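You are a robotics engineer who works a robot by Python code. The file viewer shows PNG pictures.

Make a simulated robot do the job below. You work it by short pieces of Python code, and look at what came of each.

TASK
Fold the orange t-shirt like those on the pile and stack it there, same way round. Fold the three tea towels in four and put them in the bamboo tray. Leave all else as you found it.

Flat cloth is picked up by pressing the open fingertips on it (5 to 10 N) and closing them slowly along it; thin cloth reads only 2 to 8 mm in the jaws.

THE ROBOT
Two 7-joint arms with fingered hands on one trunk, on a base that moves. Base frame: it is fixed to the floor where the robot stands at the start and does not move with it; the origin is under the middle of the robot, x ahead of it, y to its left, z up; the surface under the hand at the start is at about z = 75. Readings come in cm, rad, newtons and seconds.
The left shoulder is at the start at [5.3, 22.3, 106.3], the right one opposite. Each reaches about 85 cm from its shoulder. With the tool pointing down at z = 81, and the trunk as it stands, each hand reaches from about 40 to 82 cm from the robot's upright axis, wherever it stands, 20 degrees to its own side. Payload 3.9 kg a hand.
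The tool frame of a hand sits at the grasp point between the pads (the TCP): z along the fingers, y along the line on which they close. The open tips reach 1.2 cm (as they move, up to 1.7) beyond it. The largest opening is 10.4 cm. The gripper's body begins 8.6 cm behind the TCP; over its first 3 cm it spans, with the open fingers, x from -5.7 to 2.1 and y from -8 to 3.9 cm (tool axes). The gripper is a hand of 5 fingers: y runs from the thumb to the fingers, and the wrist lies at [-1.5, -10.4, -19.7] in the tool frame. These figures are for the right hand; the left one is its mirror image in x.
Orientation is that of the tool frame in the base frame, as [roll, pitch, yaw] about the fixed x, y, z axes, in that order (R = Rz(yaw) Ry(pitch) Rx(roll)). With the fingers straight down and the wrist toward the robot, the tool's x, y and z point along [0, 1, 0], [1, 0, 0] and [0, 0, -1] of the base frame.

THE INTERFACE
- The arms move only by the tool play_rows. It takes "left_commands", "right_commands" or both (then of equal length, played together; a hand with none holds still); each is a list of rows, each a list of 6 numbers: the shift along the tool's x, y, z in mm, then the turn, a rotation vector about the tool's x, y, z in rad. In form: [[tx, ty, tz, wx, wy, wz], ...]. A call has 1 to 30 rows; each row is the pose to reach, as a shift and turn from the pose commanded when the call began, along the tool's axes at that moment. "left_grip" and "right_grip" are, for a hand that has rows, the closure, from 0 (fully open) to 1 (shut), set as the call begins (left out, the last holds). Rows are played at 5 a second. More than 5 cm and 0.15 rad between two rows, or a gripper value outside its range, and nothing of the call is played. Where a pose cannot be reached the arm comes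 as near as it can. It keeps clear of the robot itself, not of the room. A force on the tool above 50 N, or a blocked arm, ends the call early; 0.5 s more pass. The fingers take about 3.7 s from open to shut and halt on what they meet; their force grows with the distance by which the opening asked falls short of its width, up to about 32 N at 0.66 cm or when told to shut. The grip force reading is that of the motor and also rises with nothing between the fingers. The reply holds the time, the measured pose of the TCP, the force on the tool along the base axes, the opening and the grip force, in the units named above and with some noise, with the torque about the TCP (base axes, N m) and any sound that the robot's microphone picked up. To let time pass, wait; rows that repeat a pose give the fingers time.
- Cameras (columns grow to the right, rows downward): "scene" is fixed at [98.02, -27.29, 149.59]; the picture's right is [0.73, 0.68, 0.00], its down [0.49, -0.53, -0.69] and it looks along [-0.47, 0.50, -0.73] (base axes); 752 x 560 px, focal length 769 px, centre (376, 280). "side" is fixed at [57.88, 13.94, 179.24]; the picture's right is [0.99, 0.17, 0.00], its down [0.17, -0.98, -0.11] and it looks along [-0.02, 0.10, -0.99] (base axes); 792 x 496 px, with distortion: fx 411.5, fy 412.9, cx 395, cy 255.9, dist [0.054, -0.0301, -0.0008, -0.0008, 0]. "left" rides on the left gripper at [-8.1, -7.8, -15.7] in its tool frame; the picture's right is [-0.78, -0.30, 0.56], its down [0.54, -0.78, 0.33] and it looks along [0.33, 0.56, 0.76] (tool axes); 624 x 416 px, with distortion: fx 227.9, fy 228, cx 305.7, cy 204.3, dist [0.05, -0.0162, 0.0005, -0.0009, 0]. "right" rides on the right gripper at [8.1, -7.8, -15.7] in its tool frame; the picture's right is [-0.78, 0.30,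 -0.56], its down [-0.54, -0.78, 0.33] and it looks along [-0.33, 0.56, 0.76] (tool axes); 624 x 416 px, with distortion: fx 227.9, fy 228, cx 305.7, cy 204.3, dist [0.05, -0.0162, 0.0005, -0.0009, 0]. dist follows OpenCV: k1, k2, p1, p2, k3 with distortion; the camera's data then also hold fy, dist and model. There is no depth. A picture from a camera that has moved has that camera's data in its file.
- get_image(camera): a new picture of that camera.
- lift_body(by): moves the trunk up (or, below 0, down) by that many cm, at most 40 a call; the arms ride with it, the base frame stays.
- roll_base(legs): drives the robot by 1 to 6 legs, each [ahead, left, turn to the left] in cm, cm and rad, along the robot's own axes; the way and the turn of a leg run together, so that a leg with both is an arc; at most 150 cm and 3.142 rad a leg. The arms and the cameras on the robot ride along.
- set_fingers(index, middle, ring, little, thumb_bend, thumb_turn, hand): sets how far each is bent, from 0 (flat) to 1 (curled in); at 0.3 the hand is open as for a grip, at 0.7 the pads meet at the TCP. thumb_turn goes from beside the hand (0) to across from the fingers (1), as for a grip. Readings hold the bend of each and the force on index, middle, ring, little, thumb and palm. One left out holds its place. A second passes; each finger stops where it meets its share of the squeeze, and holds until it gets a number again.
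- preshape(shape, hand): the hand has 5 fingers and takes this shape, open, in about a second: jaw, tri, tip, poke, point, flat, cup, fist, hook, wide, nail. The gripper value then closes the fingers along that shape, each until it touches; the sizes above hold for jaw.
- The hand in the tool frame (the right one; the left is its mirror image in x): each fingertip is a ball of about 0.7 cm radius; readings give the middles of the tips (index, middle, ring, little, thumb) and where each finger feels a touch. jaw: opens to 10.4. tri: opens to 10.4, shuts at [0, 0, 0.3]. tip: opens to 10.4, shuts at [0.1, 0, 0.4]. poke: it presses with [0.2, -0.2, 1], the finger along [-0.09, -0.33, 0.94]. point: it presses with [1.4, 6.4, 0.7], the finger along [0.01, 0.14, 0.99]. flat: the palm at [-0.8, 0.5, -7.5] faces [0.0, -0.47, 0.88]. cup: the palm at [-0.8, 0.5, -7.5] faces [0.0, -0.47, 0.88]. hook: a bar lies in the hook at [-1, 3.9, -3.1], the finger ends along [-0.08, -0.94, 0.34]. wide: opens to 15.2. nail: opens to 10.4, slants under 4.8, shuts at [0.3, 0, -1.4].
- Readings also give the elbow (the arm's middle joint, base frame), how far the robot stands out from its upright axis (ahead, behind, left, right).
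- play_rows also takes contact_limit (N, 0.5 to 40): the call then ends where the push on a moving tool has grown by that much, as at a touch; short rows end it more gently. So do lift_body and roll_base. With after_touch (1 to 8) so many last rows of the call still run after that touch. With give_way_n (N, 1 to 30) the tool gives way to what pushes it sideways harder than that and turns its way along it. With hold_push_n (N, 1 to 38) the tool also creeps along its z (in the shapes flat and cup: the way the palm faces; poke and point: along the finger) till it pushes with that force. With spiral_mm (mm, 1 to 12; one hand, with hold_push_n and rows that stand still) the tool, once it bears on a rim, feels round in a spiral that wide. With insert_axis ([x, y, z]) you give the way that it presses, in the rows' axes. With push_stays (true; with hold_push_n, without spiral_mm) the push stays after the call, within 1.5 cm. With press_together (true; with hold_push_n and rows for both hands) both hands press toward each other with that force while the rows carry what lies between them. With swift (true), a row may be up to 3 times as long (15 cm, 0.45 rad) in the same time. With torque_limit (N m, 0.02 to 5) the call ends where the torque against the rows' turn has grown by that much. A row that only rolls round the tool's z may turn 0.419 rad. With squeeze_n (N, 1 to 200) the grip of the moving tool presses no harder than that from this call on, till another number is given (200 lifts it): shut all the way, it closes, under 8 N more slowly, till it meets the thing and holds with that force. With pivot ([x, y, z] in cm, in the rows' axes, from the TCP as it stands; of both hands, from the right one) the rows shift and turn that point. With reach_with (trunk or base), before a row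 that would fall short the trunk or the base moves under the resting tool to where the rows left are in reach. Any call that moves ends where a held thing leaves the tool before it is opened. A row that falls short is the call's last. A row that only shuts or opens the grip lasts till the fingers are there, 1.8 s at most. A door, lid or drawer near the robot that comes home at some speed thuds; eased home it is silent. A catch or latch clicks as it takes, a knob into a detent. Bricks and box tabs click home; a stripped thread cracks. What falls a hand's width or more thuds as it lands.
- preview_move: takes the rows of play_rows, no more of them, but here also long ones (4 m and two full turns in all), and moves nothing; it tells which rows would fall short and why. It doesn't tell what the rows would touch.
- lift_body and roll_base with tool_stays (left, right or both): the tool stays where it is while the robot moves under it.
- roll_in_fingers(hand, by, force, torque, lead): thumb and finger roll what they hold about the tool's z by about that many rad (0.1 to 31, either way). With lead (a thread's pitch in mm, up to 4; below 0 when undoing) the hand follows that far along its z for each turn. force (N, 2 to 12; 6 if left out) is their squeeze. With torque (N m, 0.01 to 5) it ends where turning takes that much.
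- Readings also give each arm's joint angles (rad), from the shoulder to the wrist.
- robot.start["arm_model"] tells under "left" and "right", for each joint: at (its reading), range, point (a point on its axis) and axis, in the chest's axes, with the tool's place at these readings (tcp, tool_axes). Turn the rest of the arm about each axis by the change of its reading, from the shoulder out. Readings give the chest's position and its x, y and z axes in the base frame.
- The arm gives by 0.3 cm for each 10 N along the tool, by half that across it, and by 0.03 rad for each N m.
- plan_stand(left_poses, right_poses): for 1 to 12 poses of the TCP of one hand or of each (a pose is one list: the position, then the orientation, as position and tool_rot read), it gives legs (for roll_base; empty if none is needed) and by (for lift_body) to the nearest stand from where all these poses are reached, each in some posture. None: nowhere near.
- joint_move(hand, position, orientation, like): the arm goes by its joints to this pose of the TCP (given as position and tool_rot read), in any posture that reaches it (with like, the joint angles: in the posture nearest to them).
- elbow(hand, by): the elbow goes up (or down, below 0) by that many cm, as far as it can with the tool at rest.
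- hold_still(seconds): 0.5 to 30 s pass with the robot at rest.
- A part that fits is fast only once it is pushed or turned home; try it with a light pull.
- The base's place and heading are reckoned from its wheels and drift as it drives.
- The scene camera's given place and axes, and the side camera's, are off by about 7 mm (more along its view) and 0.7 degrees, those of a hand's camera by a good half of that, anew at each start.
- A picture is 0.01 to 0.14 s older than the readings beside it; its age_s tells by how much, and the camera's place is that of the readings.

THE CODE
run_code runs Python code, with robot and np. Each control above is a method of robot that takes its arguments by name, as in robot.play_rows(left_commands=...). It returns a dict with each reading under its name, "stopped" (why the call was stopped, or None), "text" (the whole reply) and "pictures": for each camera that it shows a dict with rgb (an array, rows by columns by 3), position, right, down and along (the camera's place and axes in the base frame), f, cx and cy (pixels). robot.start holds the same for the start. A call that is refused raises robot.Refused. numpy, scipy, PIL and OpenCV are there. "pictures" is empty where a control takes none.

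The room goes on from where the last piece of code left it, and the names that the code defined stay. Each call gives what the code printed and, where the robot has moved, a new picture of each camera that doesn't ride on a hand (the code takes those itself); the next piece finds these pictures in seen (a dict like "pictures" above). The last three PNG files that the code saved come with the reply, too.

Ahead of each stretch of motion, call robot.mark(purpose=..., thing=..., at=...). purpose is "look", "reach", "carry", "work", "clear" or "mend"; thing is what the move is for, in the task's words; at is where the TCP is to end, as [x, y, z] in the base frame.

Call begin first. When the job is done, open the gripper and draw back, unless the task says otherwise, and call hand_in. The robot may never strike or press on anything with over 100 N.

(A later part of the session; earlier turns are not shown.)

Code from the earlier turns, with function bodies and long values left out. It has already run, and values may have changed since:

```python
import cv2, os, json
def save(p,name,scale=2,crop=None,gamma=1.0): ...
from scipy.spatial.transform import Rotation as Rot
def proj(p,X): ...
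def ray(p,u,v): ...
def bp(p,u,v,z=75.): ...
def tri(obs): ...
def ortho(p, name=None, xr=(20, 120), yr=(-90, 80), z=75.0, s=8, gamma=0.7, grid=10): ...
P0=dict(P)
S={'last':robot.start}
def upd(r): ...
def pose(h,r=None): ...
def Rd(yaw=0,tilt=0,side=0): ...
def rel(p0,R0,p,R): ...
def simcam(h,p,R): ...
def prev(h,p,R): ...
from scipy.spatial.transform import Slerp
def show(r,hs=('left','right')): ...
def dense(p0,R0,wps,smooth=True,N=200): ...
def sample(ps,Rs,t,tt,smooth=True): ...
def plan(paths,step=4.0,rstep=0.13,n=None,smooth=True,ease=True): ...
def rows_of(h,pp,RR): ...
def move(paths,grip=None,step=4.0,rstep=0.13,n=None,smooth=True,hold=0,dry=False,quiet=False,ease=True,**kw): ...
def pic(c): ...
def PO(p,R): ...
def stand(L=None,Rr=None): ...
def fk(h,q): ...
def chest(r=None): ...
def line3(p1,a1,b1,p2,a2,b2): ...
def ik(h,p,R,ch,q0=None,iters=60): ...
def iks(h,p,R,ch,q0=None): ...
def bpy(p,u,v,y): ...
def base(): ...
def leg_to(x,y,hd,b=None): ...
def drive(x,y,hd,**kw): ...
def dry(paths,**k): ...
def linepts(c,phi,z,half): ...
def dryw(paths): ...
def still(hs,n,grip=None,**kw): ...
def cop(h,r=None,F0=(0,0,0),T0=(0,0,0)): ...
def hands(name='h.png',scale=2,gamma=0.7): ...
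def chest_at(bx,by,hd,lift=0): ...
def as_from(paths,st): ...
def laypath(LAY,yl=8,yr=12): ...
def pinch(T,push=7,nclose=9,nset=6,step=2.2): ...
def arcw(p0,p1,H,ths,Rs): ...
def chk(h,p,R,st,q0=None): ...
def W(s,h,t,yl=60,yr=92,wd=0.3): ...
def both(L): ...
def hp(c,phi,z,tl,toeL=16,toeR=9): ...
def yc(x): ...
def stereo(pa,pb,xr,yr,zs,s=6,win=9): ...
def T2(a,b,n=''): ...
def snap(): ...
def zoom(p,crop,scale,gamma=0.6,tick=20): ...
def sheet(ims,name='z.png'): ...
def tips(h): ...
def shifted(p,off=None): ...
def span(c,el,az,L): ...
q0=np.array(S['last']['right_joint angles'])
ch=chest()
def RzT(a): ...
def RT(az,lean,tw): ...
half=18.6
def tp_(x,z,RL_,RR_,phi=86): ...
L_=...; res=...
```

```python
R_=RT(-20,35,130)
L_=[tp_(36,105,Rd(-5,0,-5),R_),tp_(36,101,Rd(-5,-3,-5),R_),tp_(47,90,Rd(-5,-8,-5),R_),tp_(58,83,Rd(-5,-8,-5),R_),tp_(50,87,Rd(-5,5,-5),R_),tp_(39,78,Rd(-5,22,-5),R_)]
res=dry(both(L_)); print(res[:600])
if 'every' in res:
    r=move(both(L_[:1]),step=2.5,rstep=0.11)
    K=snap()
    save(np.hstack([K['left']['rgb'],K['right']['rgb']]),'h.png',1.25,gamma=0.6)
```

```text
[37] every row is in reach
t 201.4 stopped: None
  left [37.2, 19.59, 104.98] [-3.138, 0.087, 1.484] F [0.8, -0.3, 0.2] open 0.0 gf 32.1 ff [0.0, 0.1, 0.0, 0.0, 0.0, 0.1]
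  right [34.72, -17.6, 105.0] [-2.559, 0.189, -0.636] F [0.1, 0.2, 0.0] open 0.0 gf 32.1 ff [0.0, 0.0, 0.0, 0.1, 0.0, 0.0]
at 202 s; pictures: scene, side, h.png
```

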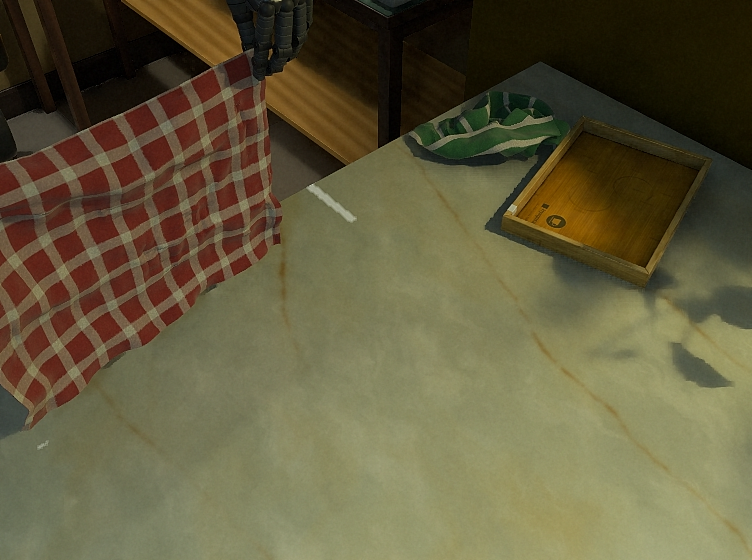

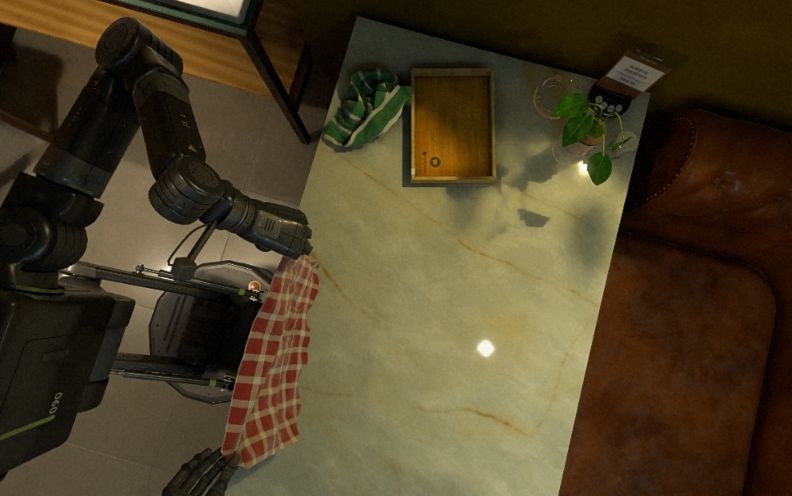

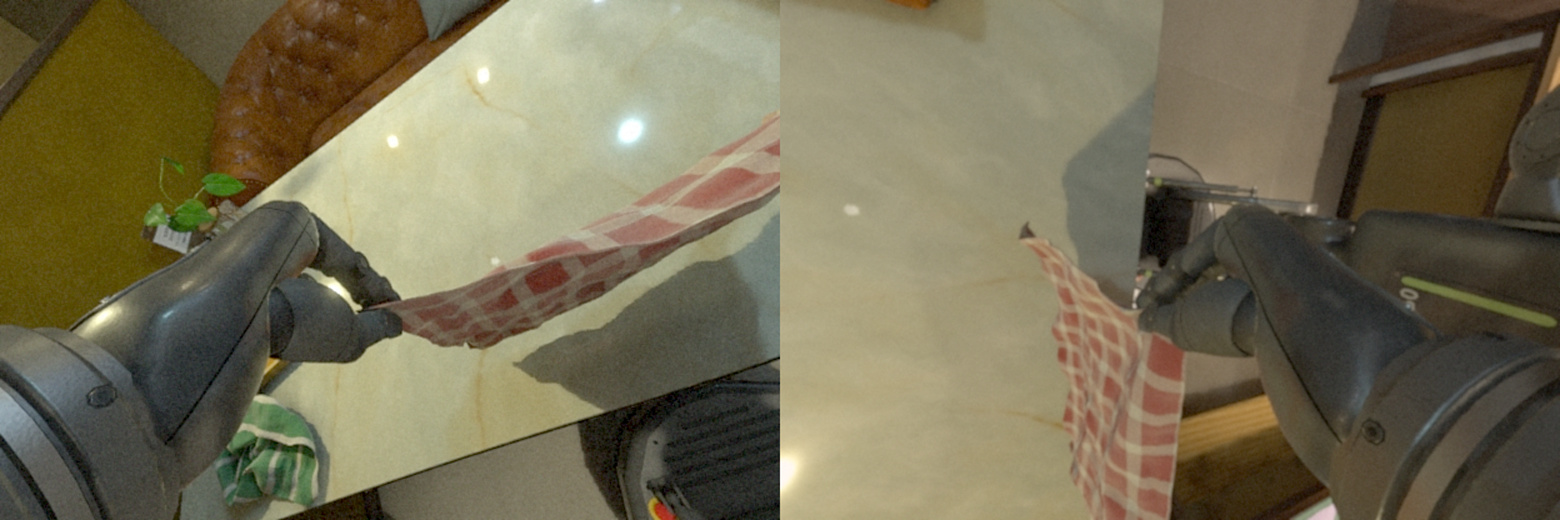

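```python
T2((K['scene'],27,429),(K['right'],196,182),'B'); T2((K['scene'],279,244),(K['left'],378,278),'C')
L_=[tp_(37,102,Rd(-5,-3,-5),R_),tp_(43,96,Rd(-5,-6,-5),R_),tp_(51,88.5,Rd(-5,-8,-5),R_),tp_(59,83,Rd(-5,-8,-5),R_)]
res=dry(both(L_),step=2); print(res[:600])
if 'every' in res:
    r=move(both(L_),step=2.2)
    K=snap()
    k=dict(xr=(25,65),yr=(-28,30),s=12,grid=5,z=75.3,gamma=0.6)
    sheet([ortho(shifted(K['side']),**k),ortho(shifted(K['scene']),**k)])
```

```text
B [ 41.9 -19.6  81.1] [array([ 1.3, -1.3]), array([-0.2, -1.1])]
C [37.8 19.3 77.6] [array([ 3.4, -1.5]), array([ 3. , -0.1])]
[20] right hand would fall short: row 20 (row 20: the arm is stretched; short by 0.6 cm and 0.0 rad; the last pose is in reach with the trunk moved by -15.0 cm; with reach_with the robot looks for a place from which the rows are in reach)
at 203 s; pictures: scene, side
```

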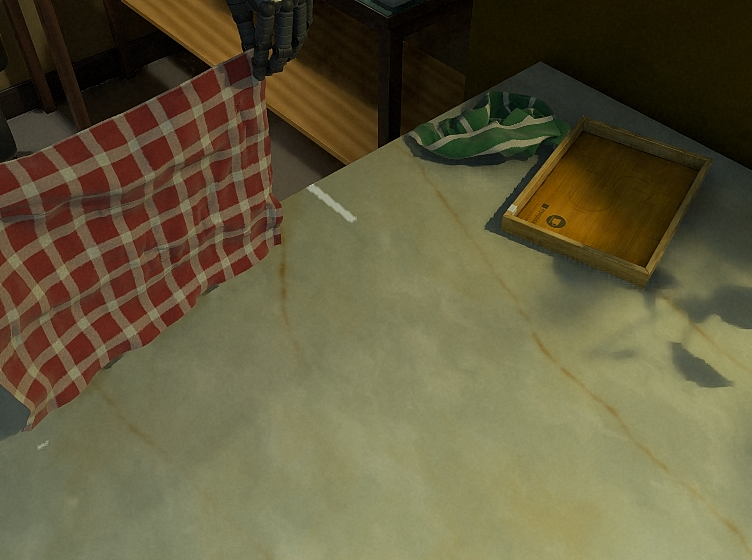

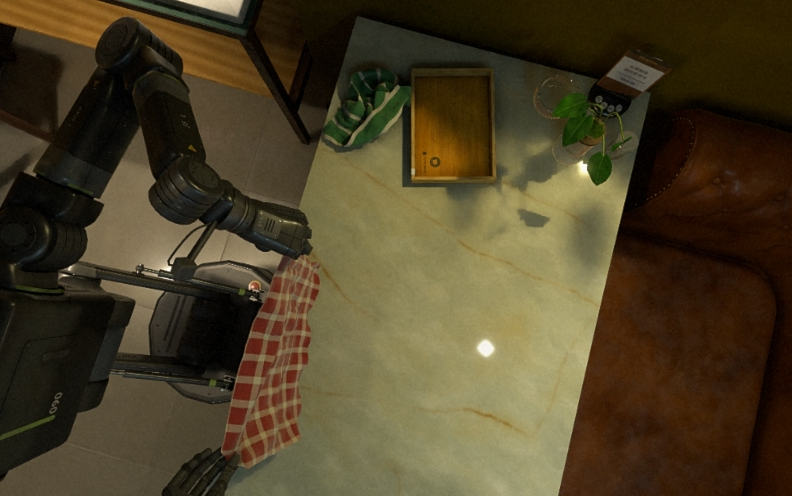

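```python
L0=[tp_(61,105,Rd(-5,8,-5),R_)]
L1=[tp_(59.5,102,Rd(-5,10,-5),R_),tp_(51,95,Rd(-5,14,-5),R_),tp_(41,87,Rd(-5,18,-5),R_),tp_(33,82,Rd(-5,18,-5),R_)]
L2=[tp_(40,86,Rd(-5,5,-5),R_),tp_(49,85,Rd(-5,-10,-5),R_),tp_(55,78,Rd(-5,-20,-5),R_)]
res=dry(both(L0+L1+L2),step=3); print(res[:600])
if 'every' in res:
    r=move(both(L0),step=2.5)
    r=move(both(L1),step=2.2)
    K=snap()
    k=dict(xr=(25,68),yr=(-28,30),s=12,grid=5,z=75.3,gamma=0.6)
    sheet([ortho(shifted(K['side']),**k),ortho(shifted(K['scene']),**k)])
```

```text
[46] right hand would fall short: row 7, 8, 9, 10, 20, 21 (row 7: joint 4 at its end (1 is at the shoulder); short by 0.5 cm and 0.0 rad; another posture of the arm reaches the last pose; with reach_with the robot looks for a place from which the rows are in reach)
at 203 s; pictures: scene, side
```

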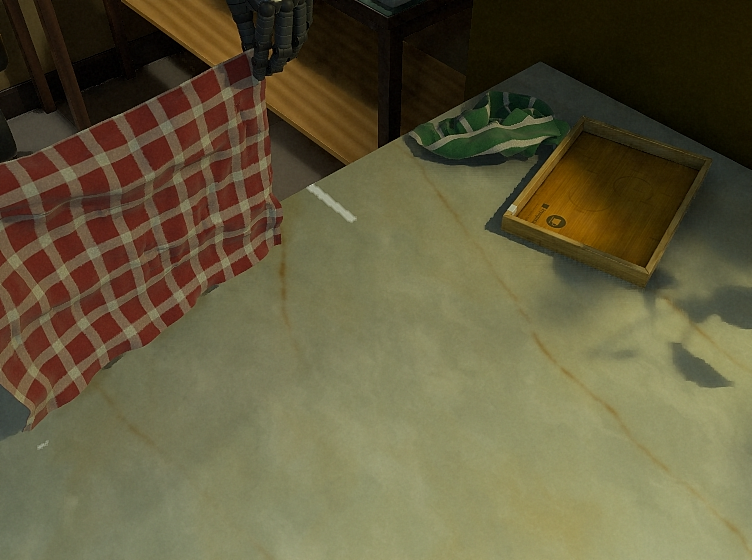

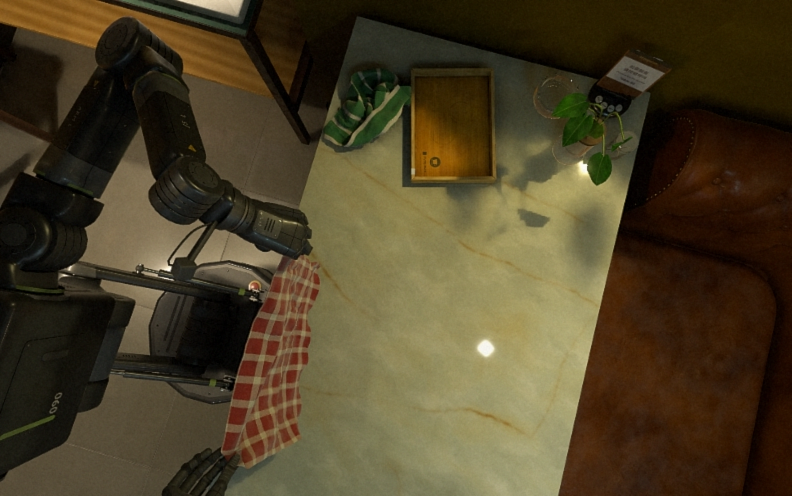

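```python
ok=False
for (Ra,Rb,x0,x1) in [(RT(-32,38,122),RT(-15,32,125),60,34),(RT(-32,38,115),RT(-10,30,120),60,34),(RT(-32,38,120),RT(-10,30,120),59,35),(RT(-35,40,110),RT(-5,28,112),59,35)]:
    Rm=Slerp([0,1],Rot.concatenate([Ra,Rb]))
    L0=[tp_(x0,105,Rd(-5,8,-5),Ra)]
    L1=[tp_(x0-1.5,102,Rd(-5,10,-5),Ra),tp_(x0-9,95,Rd(-5,14,-5),Rm(0.3)),tp_(x1+7,87.5,Rd(-5,15,-5),Rm(0.7)),tp_(x1,83,Rd(-5,15,-5),Rb)]
    L2=[tp_(41,86,Rd(-5,5,-5),Rb),tp_(49,85,Rd(-5,-10,-5),Rb),tp_(55,78,Rd(-5,-20,-5),Rb)]
    res=dry(both(L0+L1+L2),step=3); print(res[:200])
    if 'every' in res: ok=True;break
if ok:
    r=move(both(L0),step=2.5)
    r=move(both(L1),step=2.2)
    K=snap()
    k=dict(xr=(25,68),yr=(-28,30),s=12,grid=5,z=75.3,gamma=0.6)
    sheet([ortho(shifted(K['side']),**k),ortho(shifted(K['scene']),**k)])
```

```text
[43] every row is in reach
t 205.8 stopped: None
  left [61.37, 17.8, 105.09] [3.0, 0.086, 1.468] F [0.7, -0.1, 0.2] open 0.0 gf 32.3 ff [0.0, 0.0, 0.1, 0.2, 0.0, 0.1]
  right [58.78, -19.27, 104.95] [-2.477, 0.007, -0.564] F [0.3, 0.2, 0.0] open 0.0 gf 31.9 ff [0.0, 0.0, 0.1, 0.0, 0.0, 0.0]
t 210.8 stopped: None
  left [35.35, 19.63, 82.96] [2.877, 0.083, 1.461] F [0.9, 0.3, 0.3] open 0.0 gf 31.9 ff [0.1, 0.0, 0.0, 0.0, 0.1, 0.1]
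  right [32.83, -17.59, 82.97] [-2.61, 0.184, -0.549] F [0.1, 0.1, 0.2] open 0.0 gf 32.3 ff [0.0, 0.1, 0.0, 0.1, 0.0, 0.1]
at 211 s; pictures: scene, side, z.png
```

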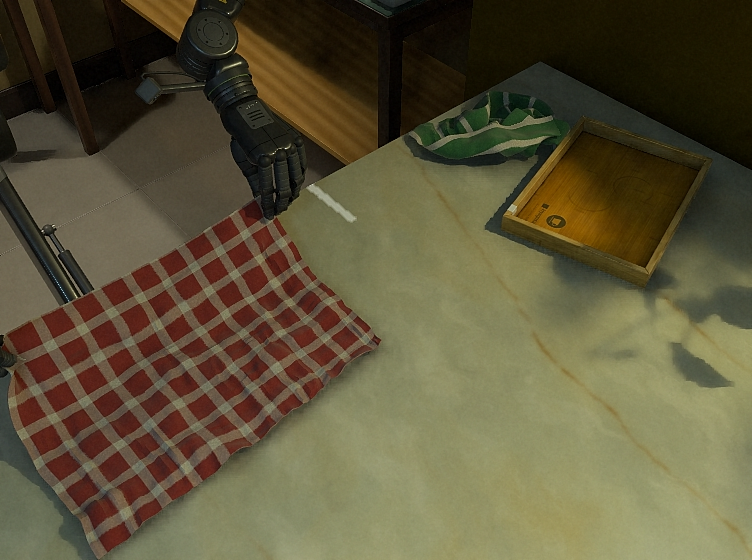

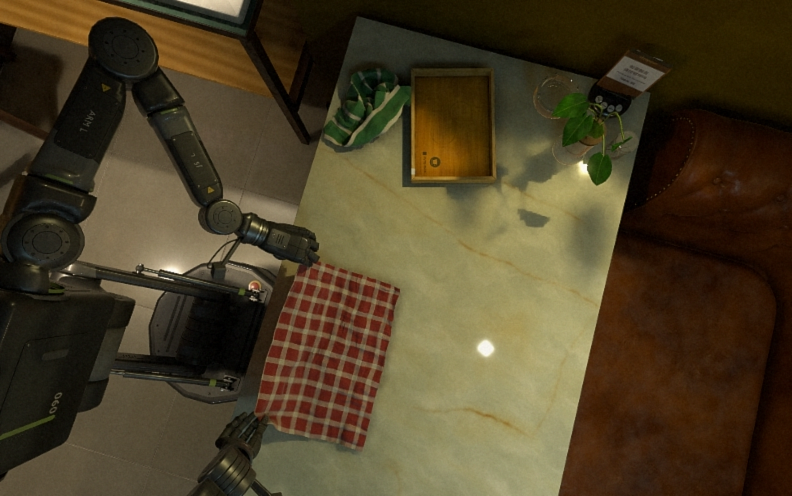

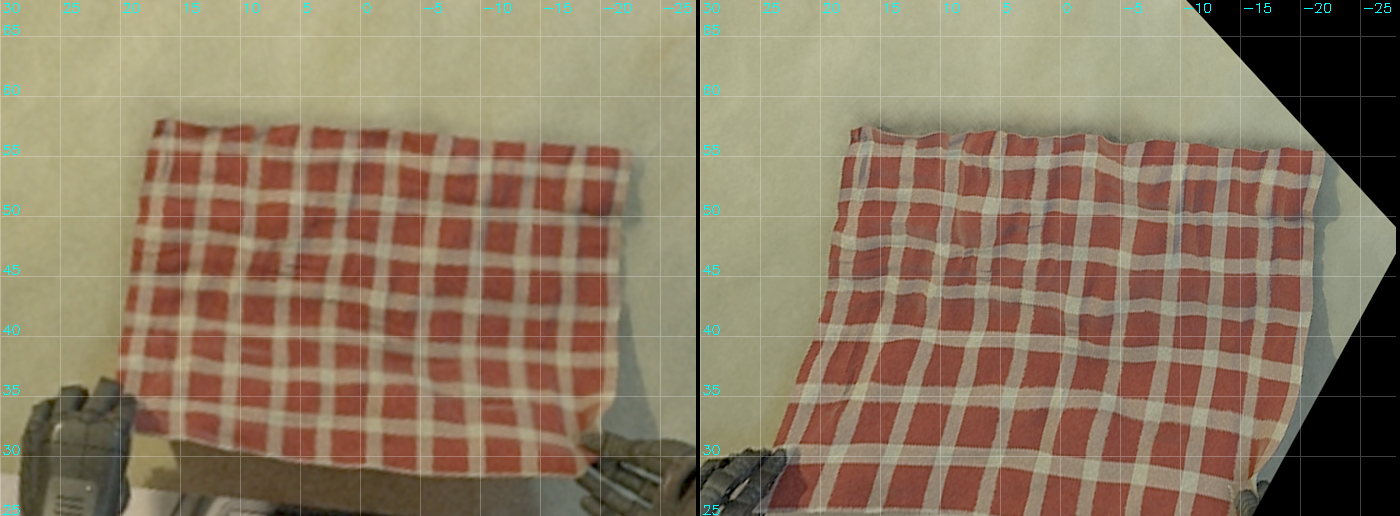

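```python
pL,_=pose('left');pR,_=pose('right')
eL=np.array([55.8,16.3,77.4]); eR=np.array([52.7,-20.7,77.4])
def mixp(a,b,u,z): p=a+(b-a)*u; p[2]=z; return p
F={'left':[(mixp(pL,eL,0.3,86),Rd(-5,5,-5)),(mixp(pL,eL,0.72,84.5),Rd(-5,-10,-5)),(eL,Rd(-5,-22,-5))],
   'right':[(mixp(pR,eR,0.3,86),Rb),(mixp(pR,eR,0.72,84.5),Rb),(eR,Rb)]}
res=dry(F,step=2); print(res[:300])
if 'every' in res:
    robot.mark(purpose='work',thing='red tea towel',at=[float(v) for v in eL])
    r=move(F,step=2)
    K=snap()
    k=dict(xr=(35,65),yr=(-28,25),s=14,grid=5,z=75.6,gamma=0.6)
    sheet([ortho(shifted(K['side']),**k),ortho(shifted(K['scene']),**k)])
```

```text
[16] every row is in reach
t 214.7 stopped: None
  left [55.8, 16.34, 77.39] [-2.758, 0.081, 1.516] F [0.8, -1.2, -0.2] open 0.0 gf 32.3 ff [0.0, 0.1, 0.0, 0.1, 0.1, 0.0]
  right [52.58, -20.88, 77.42] [-2.611, 0.178, -0.568] F [0.0, 0.2, 0.1] open 0.0 gf 32.8 ff [0.0, 0.0, 0.0, 0.1, 0.0, 0.0]
at 215 s; pictures: scene, side, z.png
```

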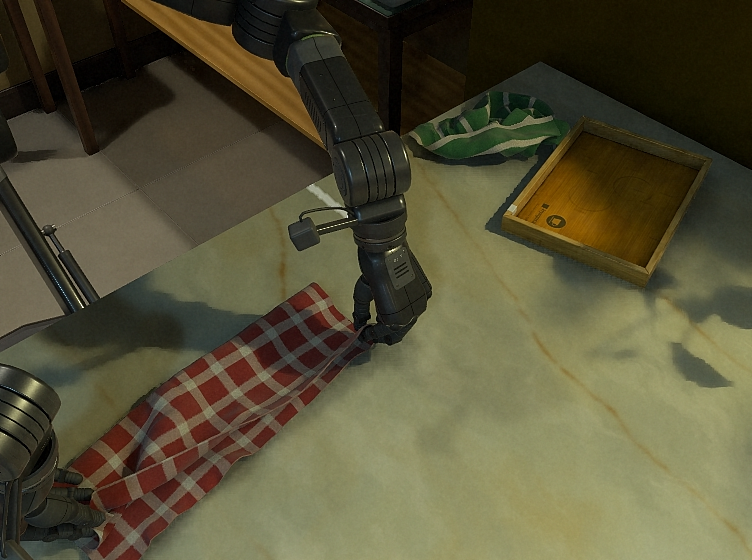

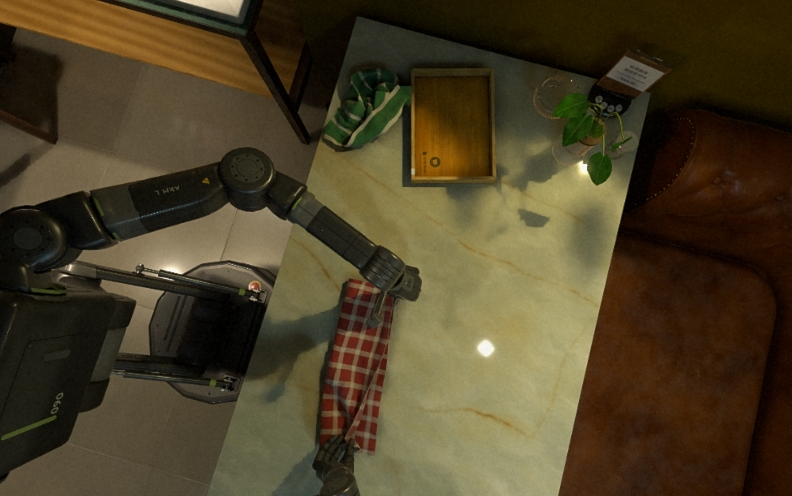

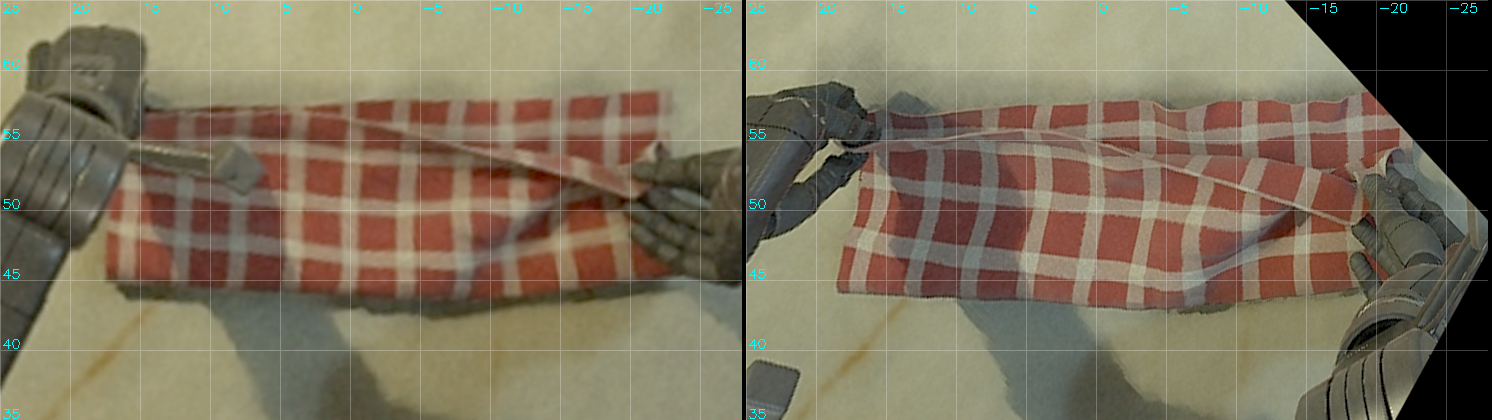

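```python
pL,RLc=pose('left');pR,RRc=pose('right')
ok=False
for Rc in [RT(-25,34,112),RT(-35,38,105),RT(-40,40,95)]:
    C1={'left':[(pL+[4,0.3,0.6],Rd(-5,-15,-5)),(pL+[5,2,8],Rd(-5,-5,-5))],'right':[(pR+[5.5,-0.5,0.5],Rc),(pR+[6,-2,8],RT(-30,30,85))]}
    res=dry(C1,step=1.8); print(res[:200])
    if 'every' in res: ok=True;break
if ok:
    robot.mark(purpose='clear',thing='red tea towel',at=[float(v) for v in C1['left'][-1][0]])
    r=move({'left':[(pL+[0,0,0.4],RLc)],'right':[(pR+[0,0,0.5],RRc)]},grip={'left':0.72,'right':0.72},n=4,quiet=True)
    r=move(C1,step=1.8)
    K=snap()
    k=dict(xr=(35,68),yr=(-28,25),s=14,grid=5,z=75.6,gamma=0.6)
    sheet([ortho(shifted(K['side']),**k),ortho(shifted(K['scene']),**k)])
```

```text
[10] every row is in reach
t 219.2 stopped: None
  left [60.76, 18.39, 85.36] [-3.051, 0.087, 1.491] F [0.9, -0.4, -0.1] open 3.14 gf 0.0 ff [0.1, 0.0, 0.0, 0.1, 0.1, 0.0]
  right [58.6, -22.91, 85.44] [-2.699, -0.29, 0.024] F [-0.1, -0.5, -0.4] open 3.06 gf 0.0 ff [0.0, 0.1, 0.0, 0.0, 0.0, 0.0]
at 219 s; pictures: scene, side, z.png
```

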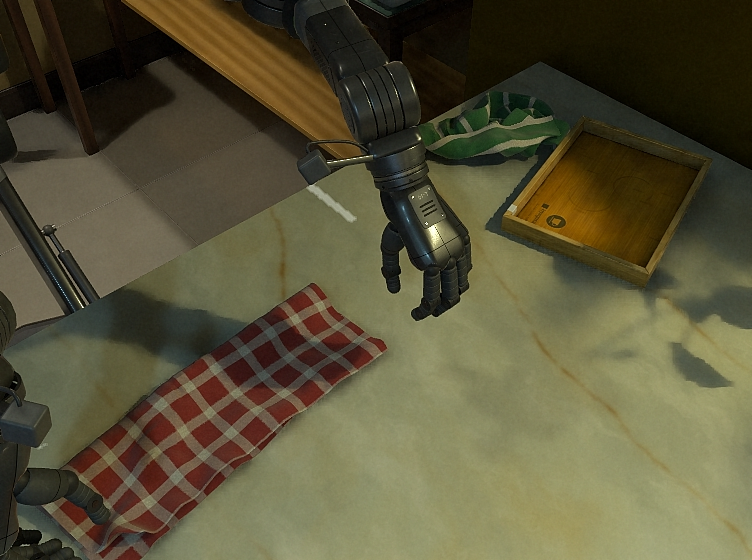

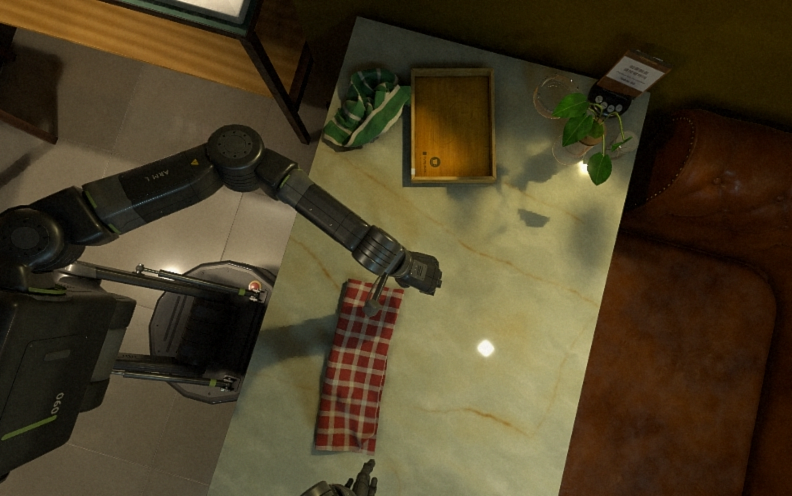

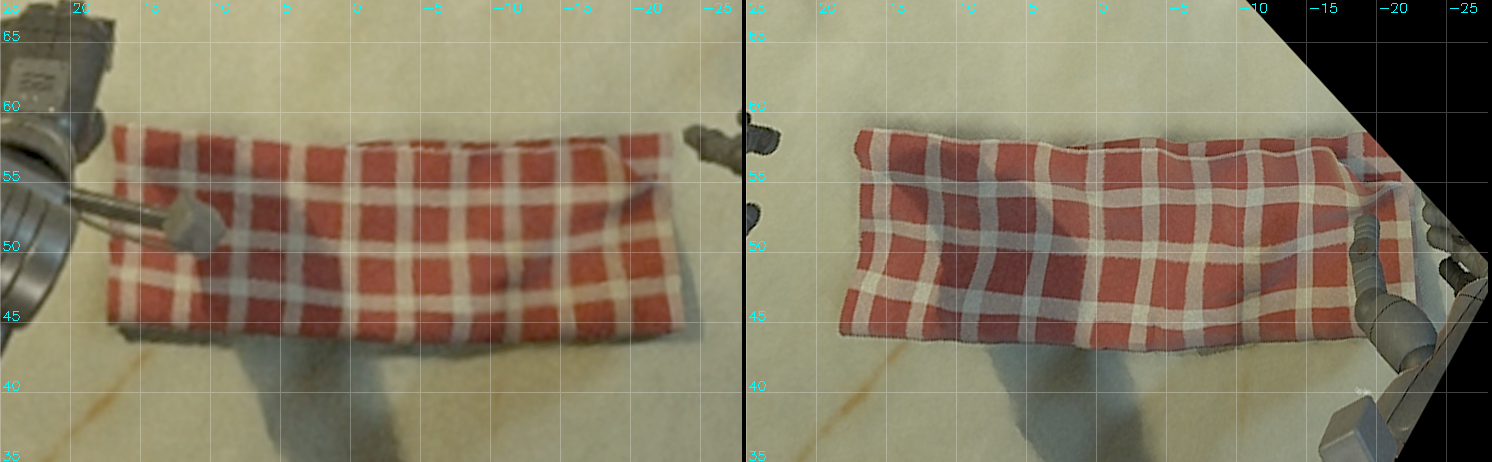

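```python
print(proj(K['right'],[56,-20,76]))
sheet([zoom(K['scene'],(60,470,200,560),5),zoom(K['right'],(120,230,330,400),3.5)])
```

```text
[298.90557581 274.17018008]
at 219 s; pictures: z.png
```

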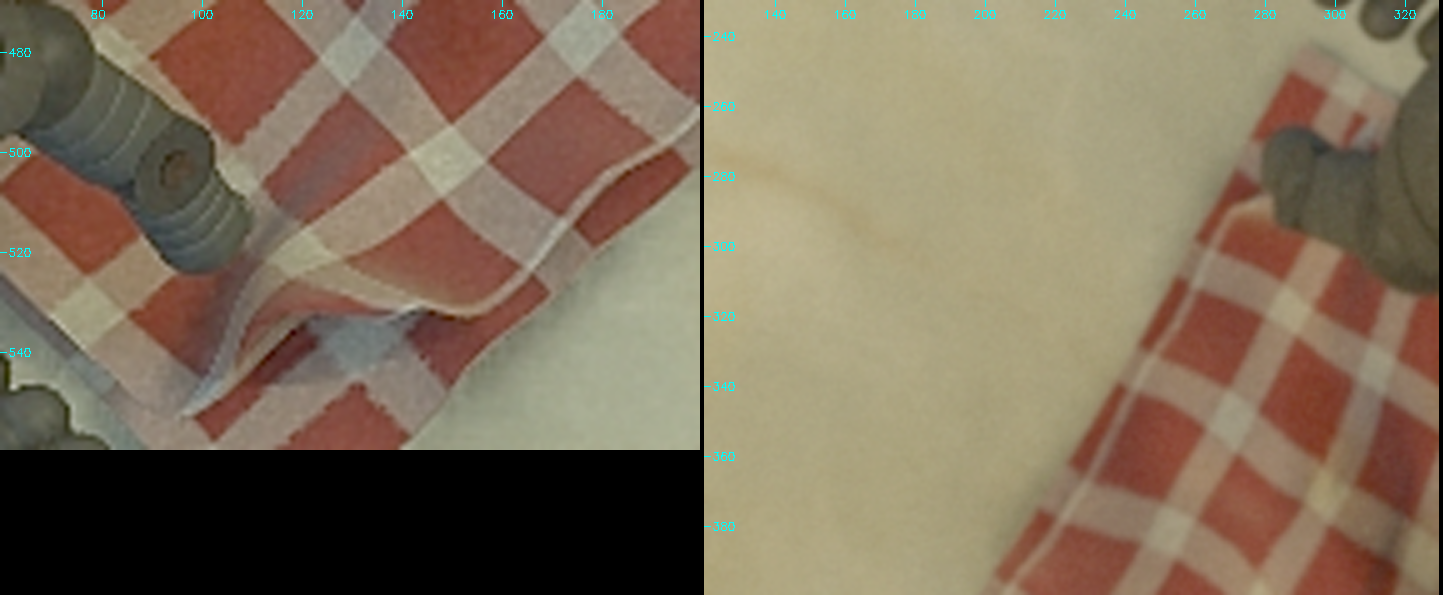

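```python
G=np.array([50.2,-3.1,77.4]); RG=Rd(-90,-1,2)
H={'left':[(G+[3,8,9],Rd(-50,-2,0)),(G+[0,0,5],RG)],'right':[([54,-28,93],Rd(-45,0,8)),([47,-32,97],Rd(-5,5))]}
res=dry(H); print(res, dry({'left':H['left']+[(G,RG),(G+[0,5,24],Rd(-85,-18,2))]}))
if 'every' in res:
    robot.mark(purpose='reach',thing='red tea towel',at=[float(v) for v in G])
    r=move(H,grip={'left':0.62,'right':0.62})
    pl=pic('left'); ortho(pl,'o1.png',xr=(38,65),yr=(-28,22),s=16,grid=5,z=75.6,gamma=0.6)
```

```text
[14] every row is in reach [34] every row is in reach
t 223.2 stopped: None
  left [50.29, -3.18, 82.4] [-3.124, -0.033, 0.003] F [0.7, 0.1, 0.1] open 4.01 gf 0.0 ff [0.0, 0.1, 0.0, 0.0, 0.1, 0.0]
  right [46.94, -31.94, 97.01] [3.053, -0.002, 1.485] F [0.1, -0.2, -0.2] open 3.95 gf 0.1 ff [0.0, 0.1, 0.0, 0.1, 0.1, 0.0]
at 223 s; pictures: scene, side, o1.png
```

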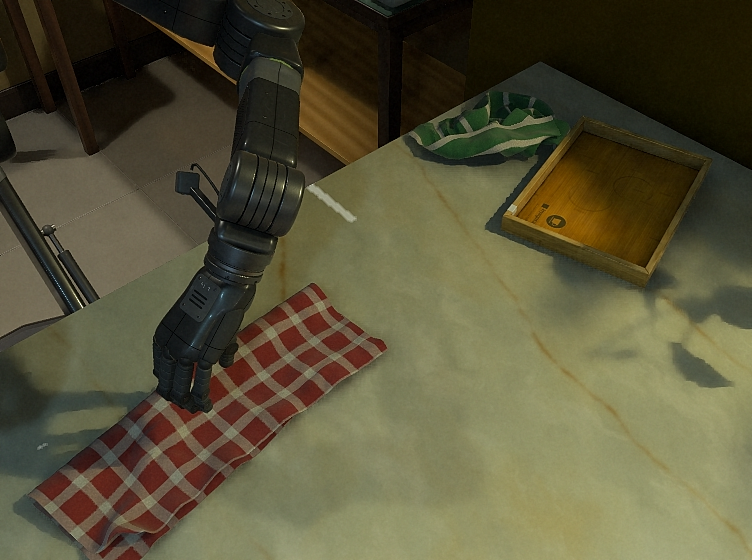

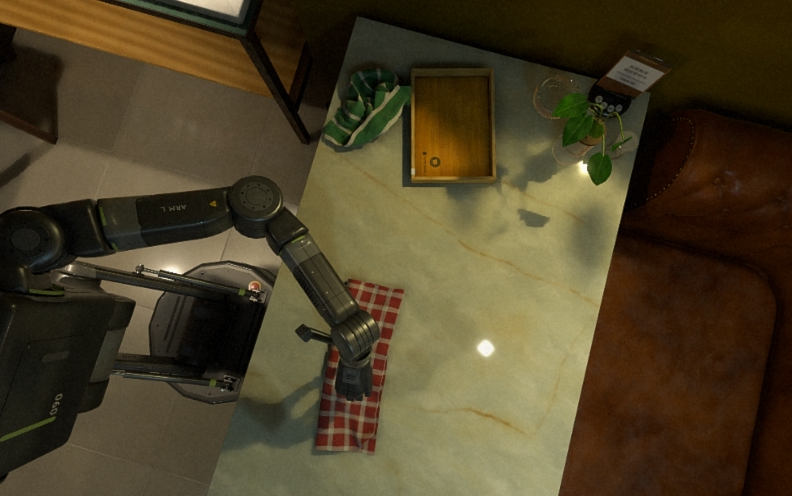

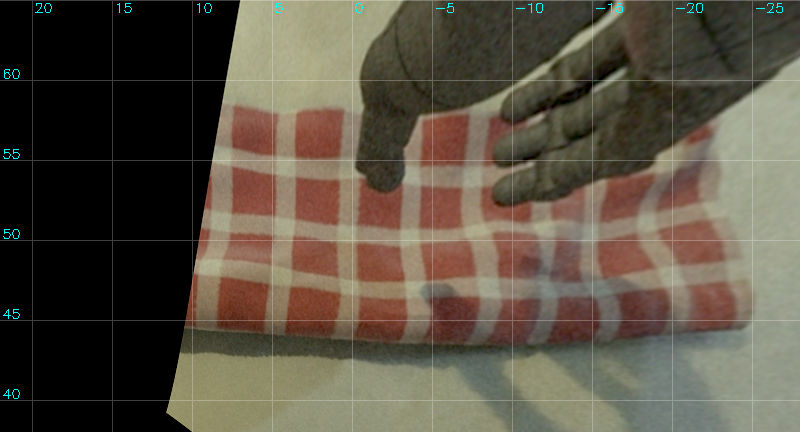

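```python
r=pinch({'left':([50.4,-3.0,77.4],RG)},push=7,nclose=9,nset=6)
p,_=pose('left')
robot.mark(purpose='carry',thing='red tea towel',at=[66,52,77.5])
r=move({'left':[(p+[0,0,10],Rd(-90,-4,2)),(p+[0,3,24],Rd(-86,-14,2))]},step=2.5)
K=snap()
sheet([zoom(K['scene'],(60,100,360,480),1.8),zoom(K['left'],(230,130,560,416),2.3)])
```

```text
t 225.9 stopped: None
  left [50.45, -3.0, 76.35] [-3.133, -0.033, 0.001] F [-1.2, 0.4, 7.9] open 3.97 gf 0.0 ff [0.0, 0.0, 0.0, 0.0, 0.1, 0.0]
  cop left [-1.7  3.  -0.1]
t 229.9 stopped: None
  left [50.5, -2.98, 76.43] [-3.126, -0.037, 0.003] F [0.9, 0.6, 6.9] open 0.0 gf 31.5 ff [0.0, 0.0, 0.0, 0.1, 0.1, 0.0]
t 232.7 stopped: None
  left [50.49, -0.0, 100.13] [-2.897, -0.034, 0.056] F [0.1, -0.2, 0.1] open 0.0 gf 31.7 ff [0.1, 0.0, 0.1, 0.1, 0.1, 0.0]
at 233 s; pictures: scene, side, z.png
```

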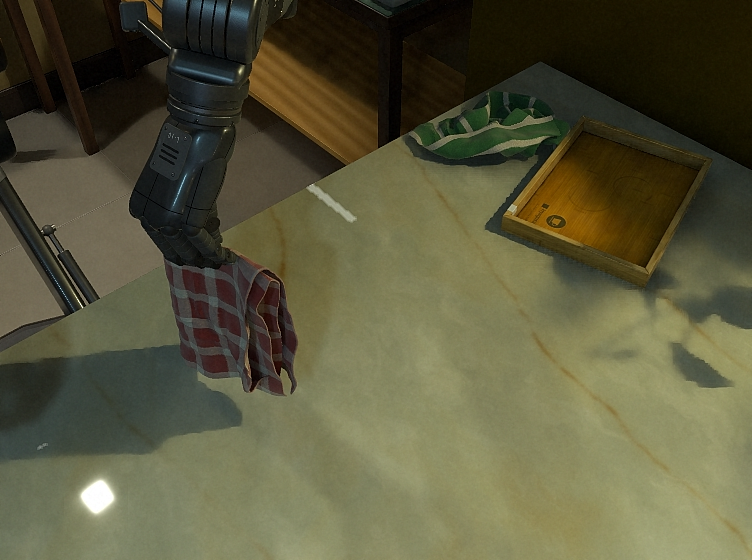

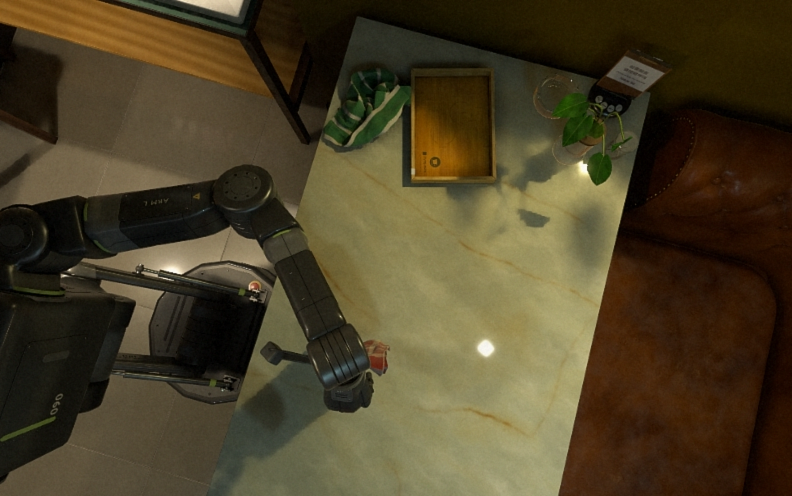

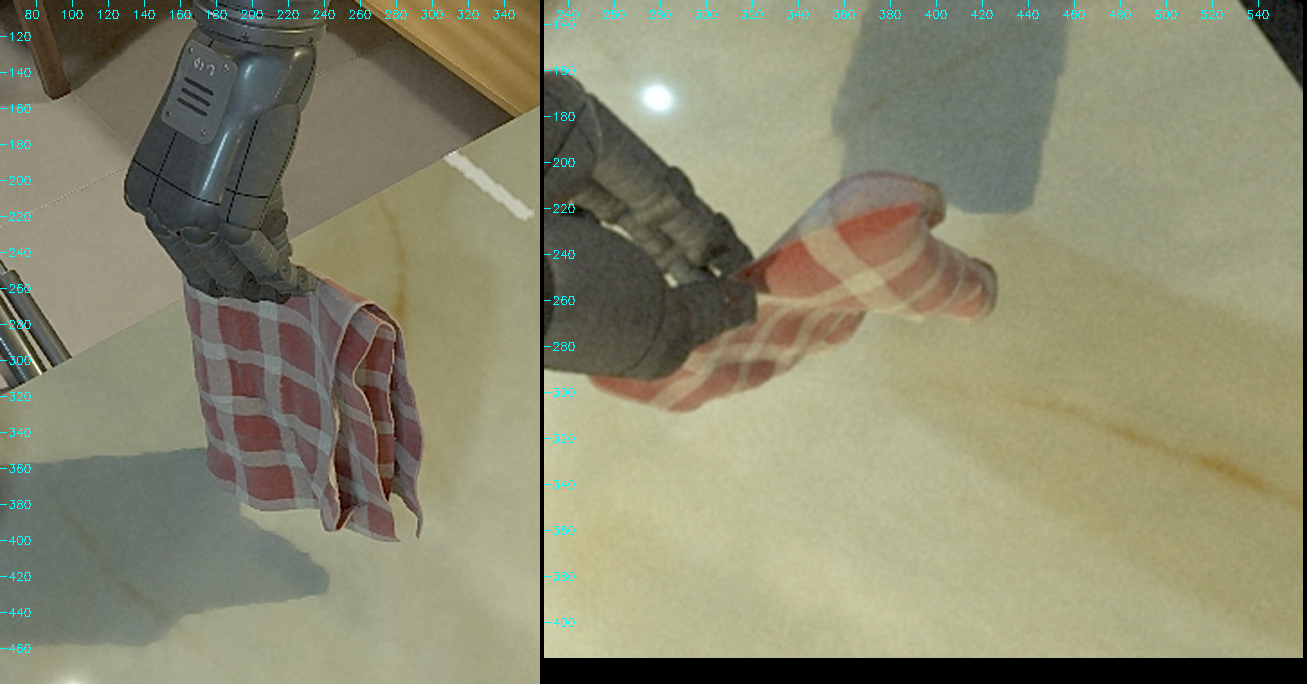

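```python
r=drive(10,26,-5)
K=snap()
k=dict(xr=(30,85),yr=(35,85),s=11,grid=5,z=78.3,gamma=0.6)
sheet([ortho(K['side'],**k),ortho(K['right'],**k)])
```

```text
t 238.9 stopped: None
  left [65.21, 34.52, 100.08] [-2.897, -0.034, 0.058] F [0.1, -0.1, 0.5] open 0.0 gf 31.1 ff [0.0, 0.1, 0.0, 0.0, 0.1, 0.0]
  right [61.75, 2.54, 97.0] [3.053, -0.002, 1.487] F [-0.1, -0.1, -0.2] open 3.95 gf 0.1 ff [0.0, 0.0, 0.0, 0.0, 0.1, 0.0]
  base [10.03, 26.15, -0.087] chest [9.22, 26.27, 114.1]
at 240 s; pictures: scene, side, z.png
```

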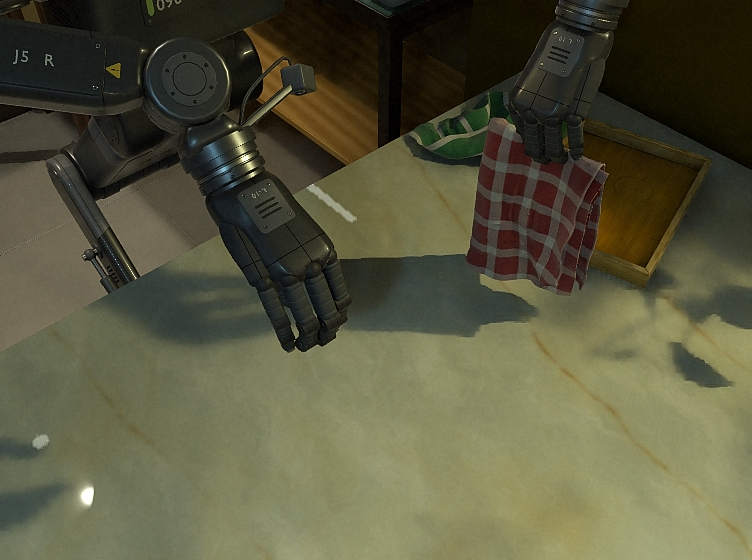

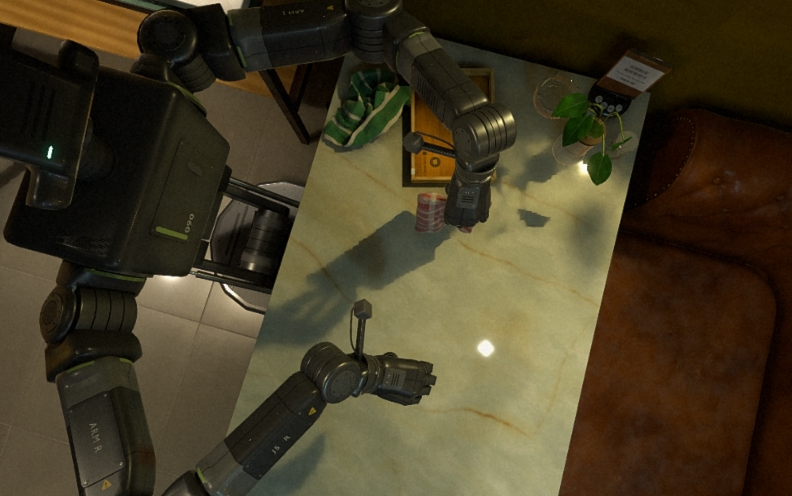

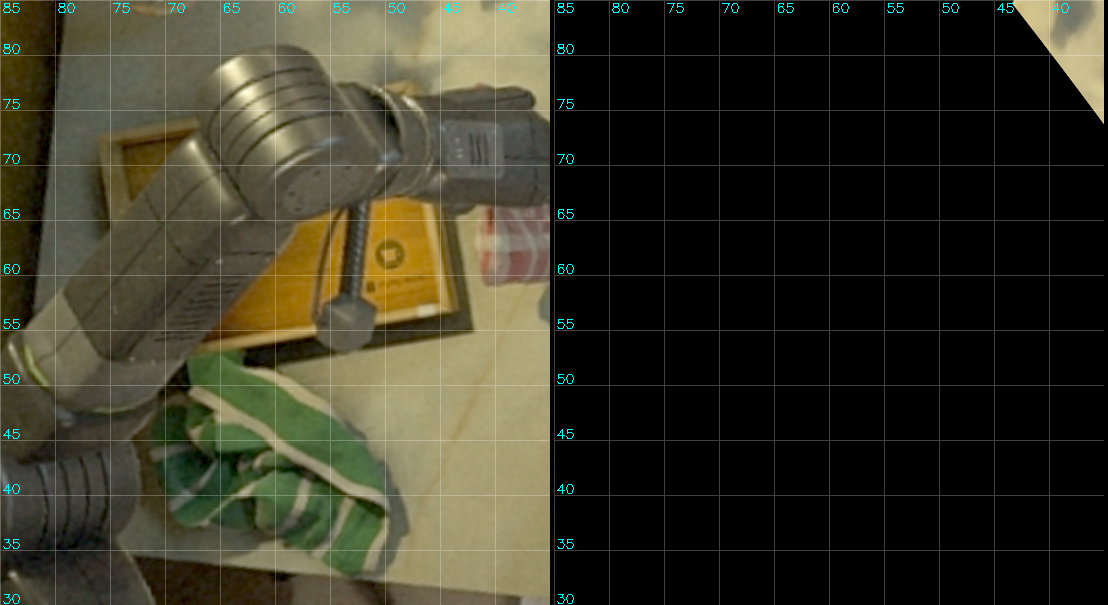

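```python
def cube(h,pcam): return pcam['position']-pcam['along']*1.5
for h,uv in [('left',(332,287.5)),('right',(339.5,424))]:
    c=cube(h,P0[h]); print('start',h,(c-bp(P0['side'],*uv,c[2])).round(2))
for h,uv in [('left',(414,142)),('right',(362,309))]:
    c=cube(h,K[h]); print('now',h,(c-bp(K['side'],*uv,c[2])).round(2))
k=dict(xr=(55,110),yr=(-20,45),s=8,grid=5,z=75,gamma=1.2)
def enh(a): 
    a=a.astype(np.float32); m=cv2.GaussianBlur(a,(0,0),25); return np.clip(128+4*(cv2.GaussianBlur(a,(0,0),1.5)-m),0,255).astype(np.uint8)
print('tray rim corners (side, z=78.3)',[bp(P0['side'],u,v,78.3).round(1) for u,v in [(411,68),(494,68),(496,180),(411.5,180)]])
print('tray floor corners (z=75.6)',[bp(P0['side'],u,v,75.6).round(1) for u,v in [(415,76.5),(488.5,76.5),(489,176),(415.5,176)]])
print('scene rim',[bp(P0['scene'],u,v,78.3).round(1) for u,v in [(584,116),(711.5,158),(648,273),(502,215)]])
```

```text
start left [-0.18 -0.13  0.  ]
start right [-0.2  0.1  0. ]
now left [-0.96  0.38 -0.  ]
now right [-0.45  0.36  0.  ]
tray rim corners (side, z=78.3) [array([52. , 72.7, 78.3]), array([72.9, 76.2, 78.3]), array([77.8, 47.5, 78.3]), array([56.9, 44. , 78.3])]
tray floor corners (z=75.6) [array([53.2, 72.2, 75.6]), array([72.2, 75.3, 75.6]), array([76.4, 49.1, 75.6]), array([57.7, 46. , 75.6])]
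scene rim [array([52.3, 71.3, 78.3]), array([72.2, 74.9, 78.3]), array([77.2, 46.9, 78.3]), array([56.7, 43.2, 78.3])]
at 240 s; pictures: none, as the robot has not moved
```

```python
OFF=np.array([-0.7,0.45,0]); TC=np.array([64.75,59.6])+OFF[:2]; tt=np.array([-0.168,0.986]); tn=np.array([0.986,0.168])
def trayp(s,z,n=-0.3): return np.r_[TC+tt*s+tn*n,z]
U0={'left':[(trayp(-2,99.5),Rd(-82,-20,2)),(trayp(13,97.5),Rd(-80.3,-25,2))]}
U1={'left':[(trayp(12,93.3),Rd(-80.3,-25,2)),(trayp(6.5,88),Rd(-80.3,-23,2)),(trayp(-1,82),Rd(-80.3,-20,2)),(trayp(-6.5,78.0),Rd(-80.3,-17,2))]}
o=ik('left',*U0['left'][-1],chest(),S['last']['left_joint angles']); print(o['elbow'],o['wrist'],S['last']['left_elbow'])
res=dry({'left':U0['left']+U1['left']},step=3); print(res)
if 'every' in res:
    r=move(U0,step=2.8); print(r['left_elbow'])
    r=move(U1,step=1.8)
    K=snap()
    sheet([zoom(K['scene'],(480,60,730,300),3),zoom(K['left'],(200,100,480,416),2.3)])
```

```text
[ 32.07417797  75.93679595 116.85947721] [ 62.17385321  74.03998517 119.82614892] [45.4, 60.4, 112.0]
[36] every row is in reach
t 246.8 stopped: None
  left [61.61, 72.82, 97.51] [-2.709, -0.032, 0.149] F [-0.4, -0.1, 0.4] open 0.0 gf 31.9 ff [0.0, 0.0, 0.0, 0.0, 0.1, 0.0]
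[32.8, 75.7, 112.3]
t 251.9 stopped: None
  left [64.93, 53.69, 77.95] [-2.841, -0.035, 0.164] F [0.3, -0.3, 1.4] open 0.0 gf 31.8 ff [0.0, 0.0, 0.0, 0.0, 0.1, 0.1]
at 252 s; pictures: scene, side, z.png
```

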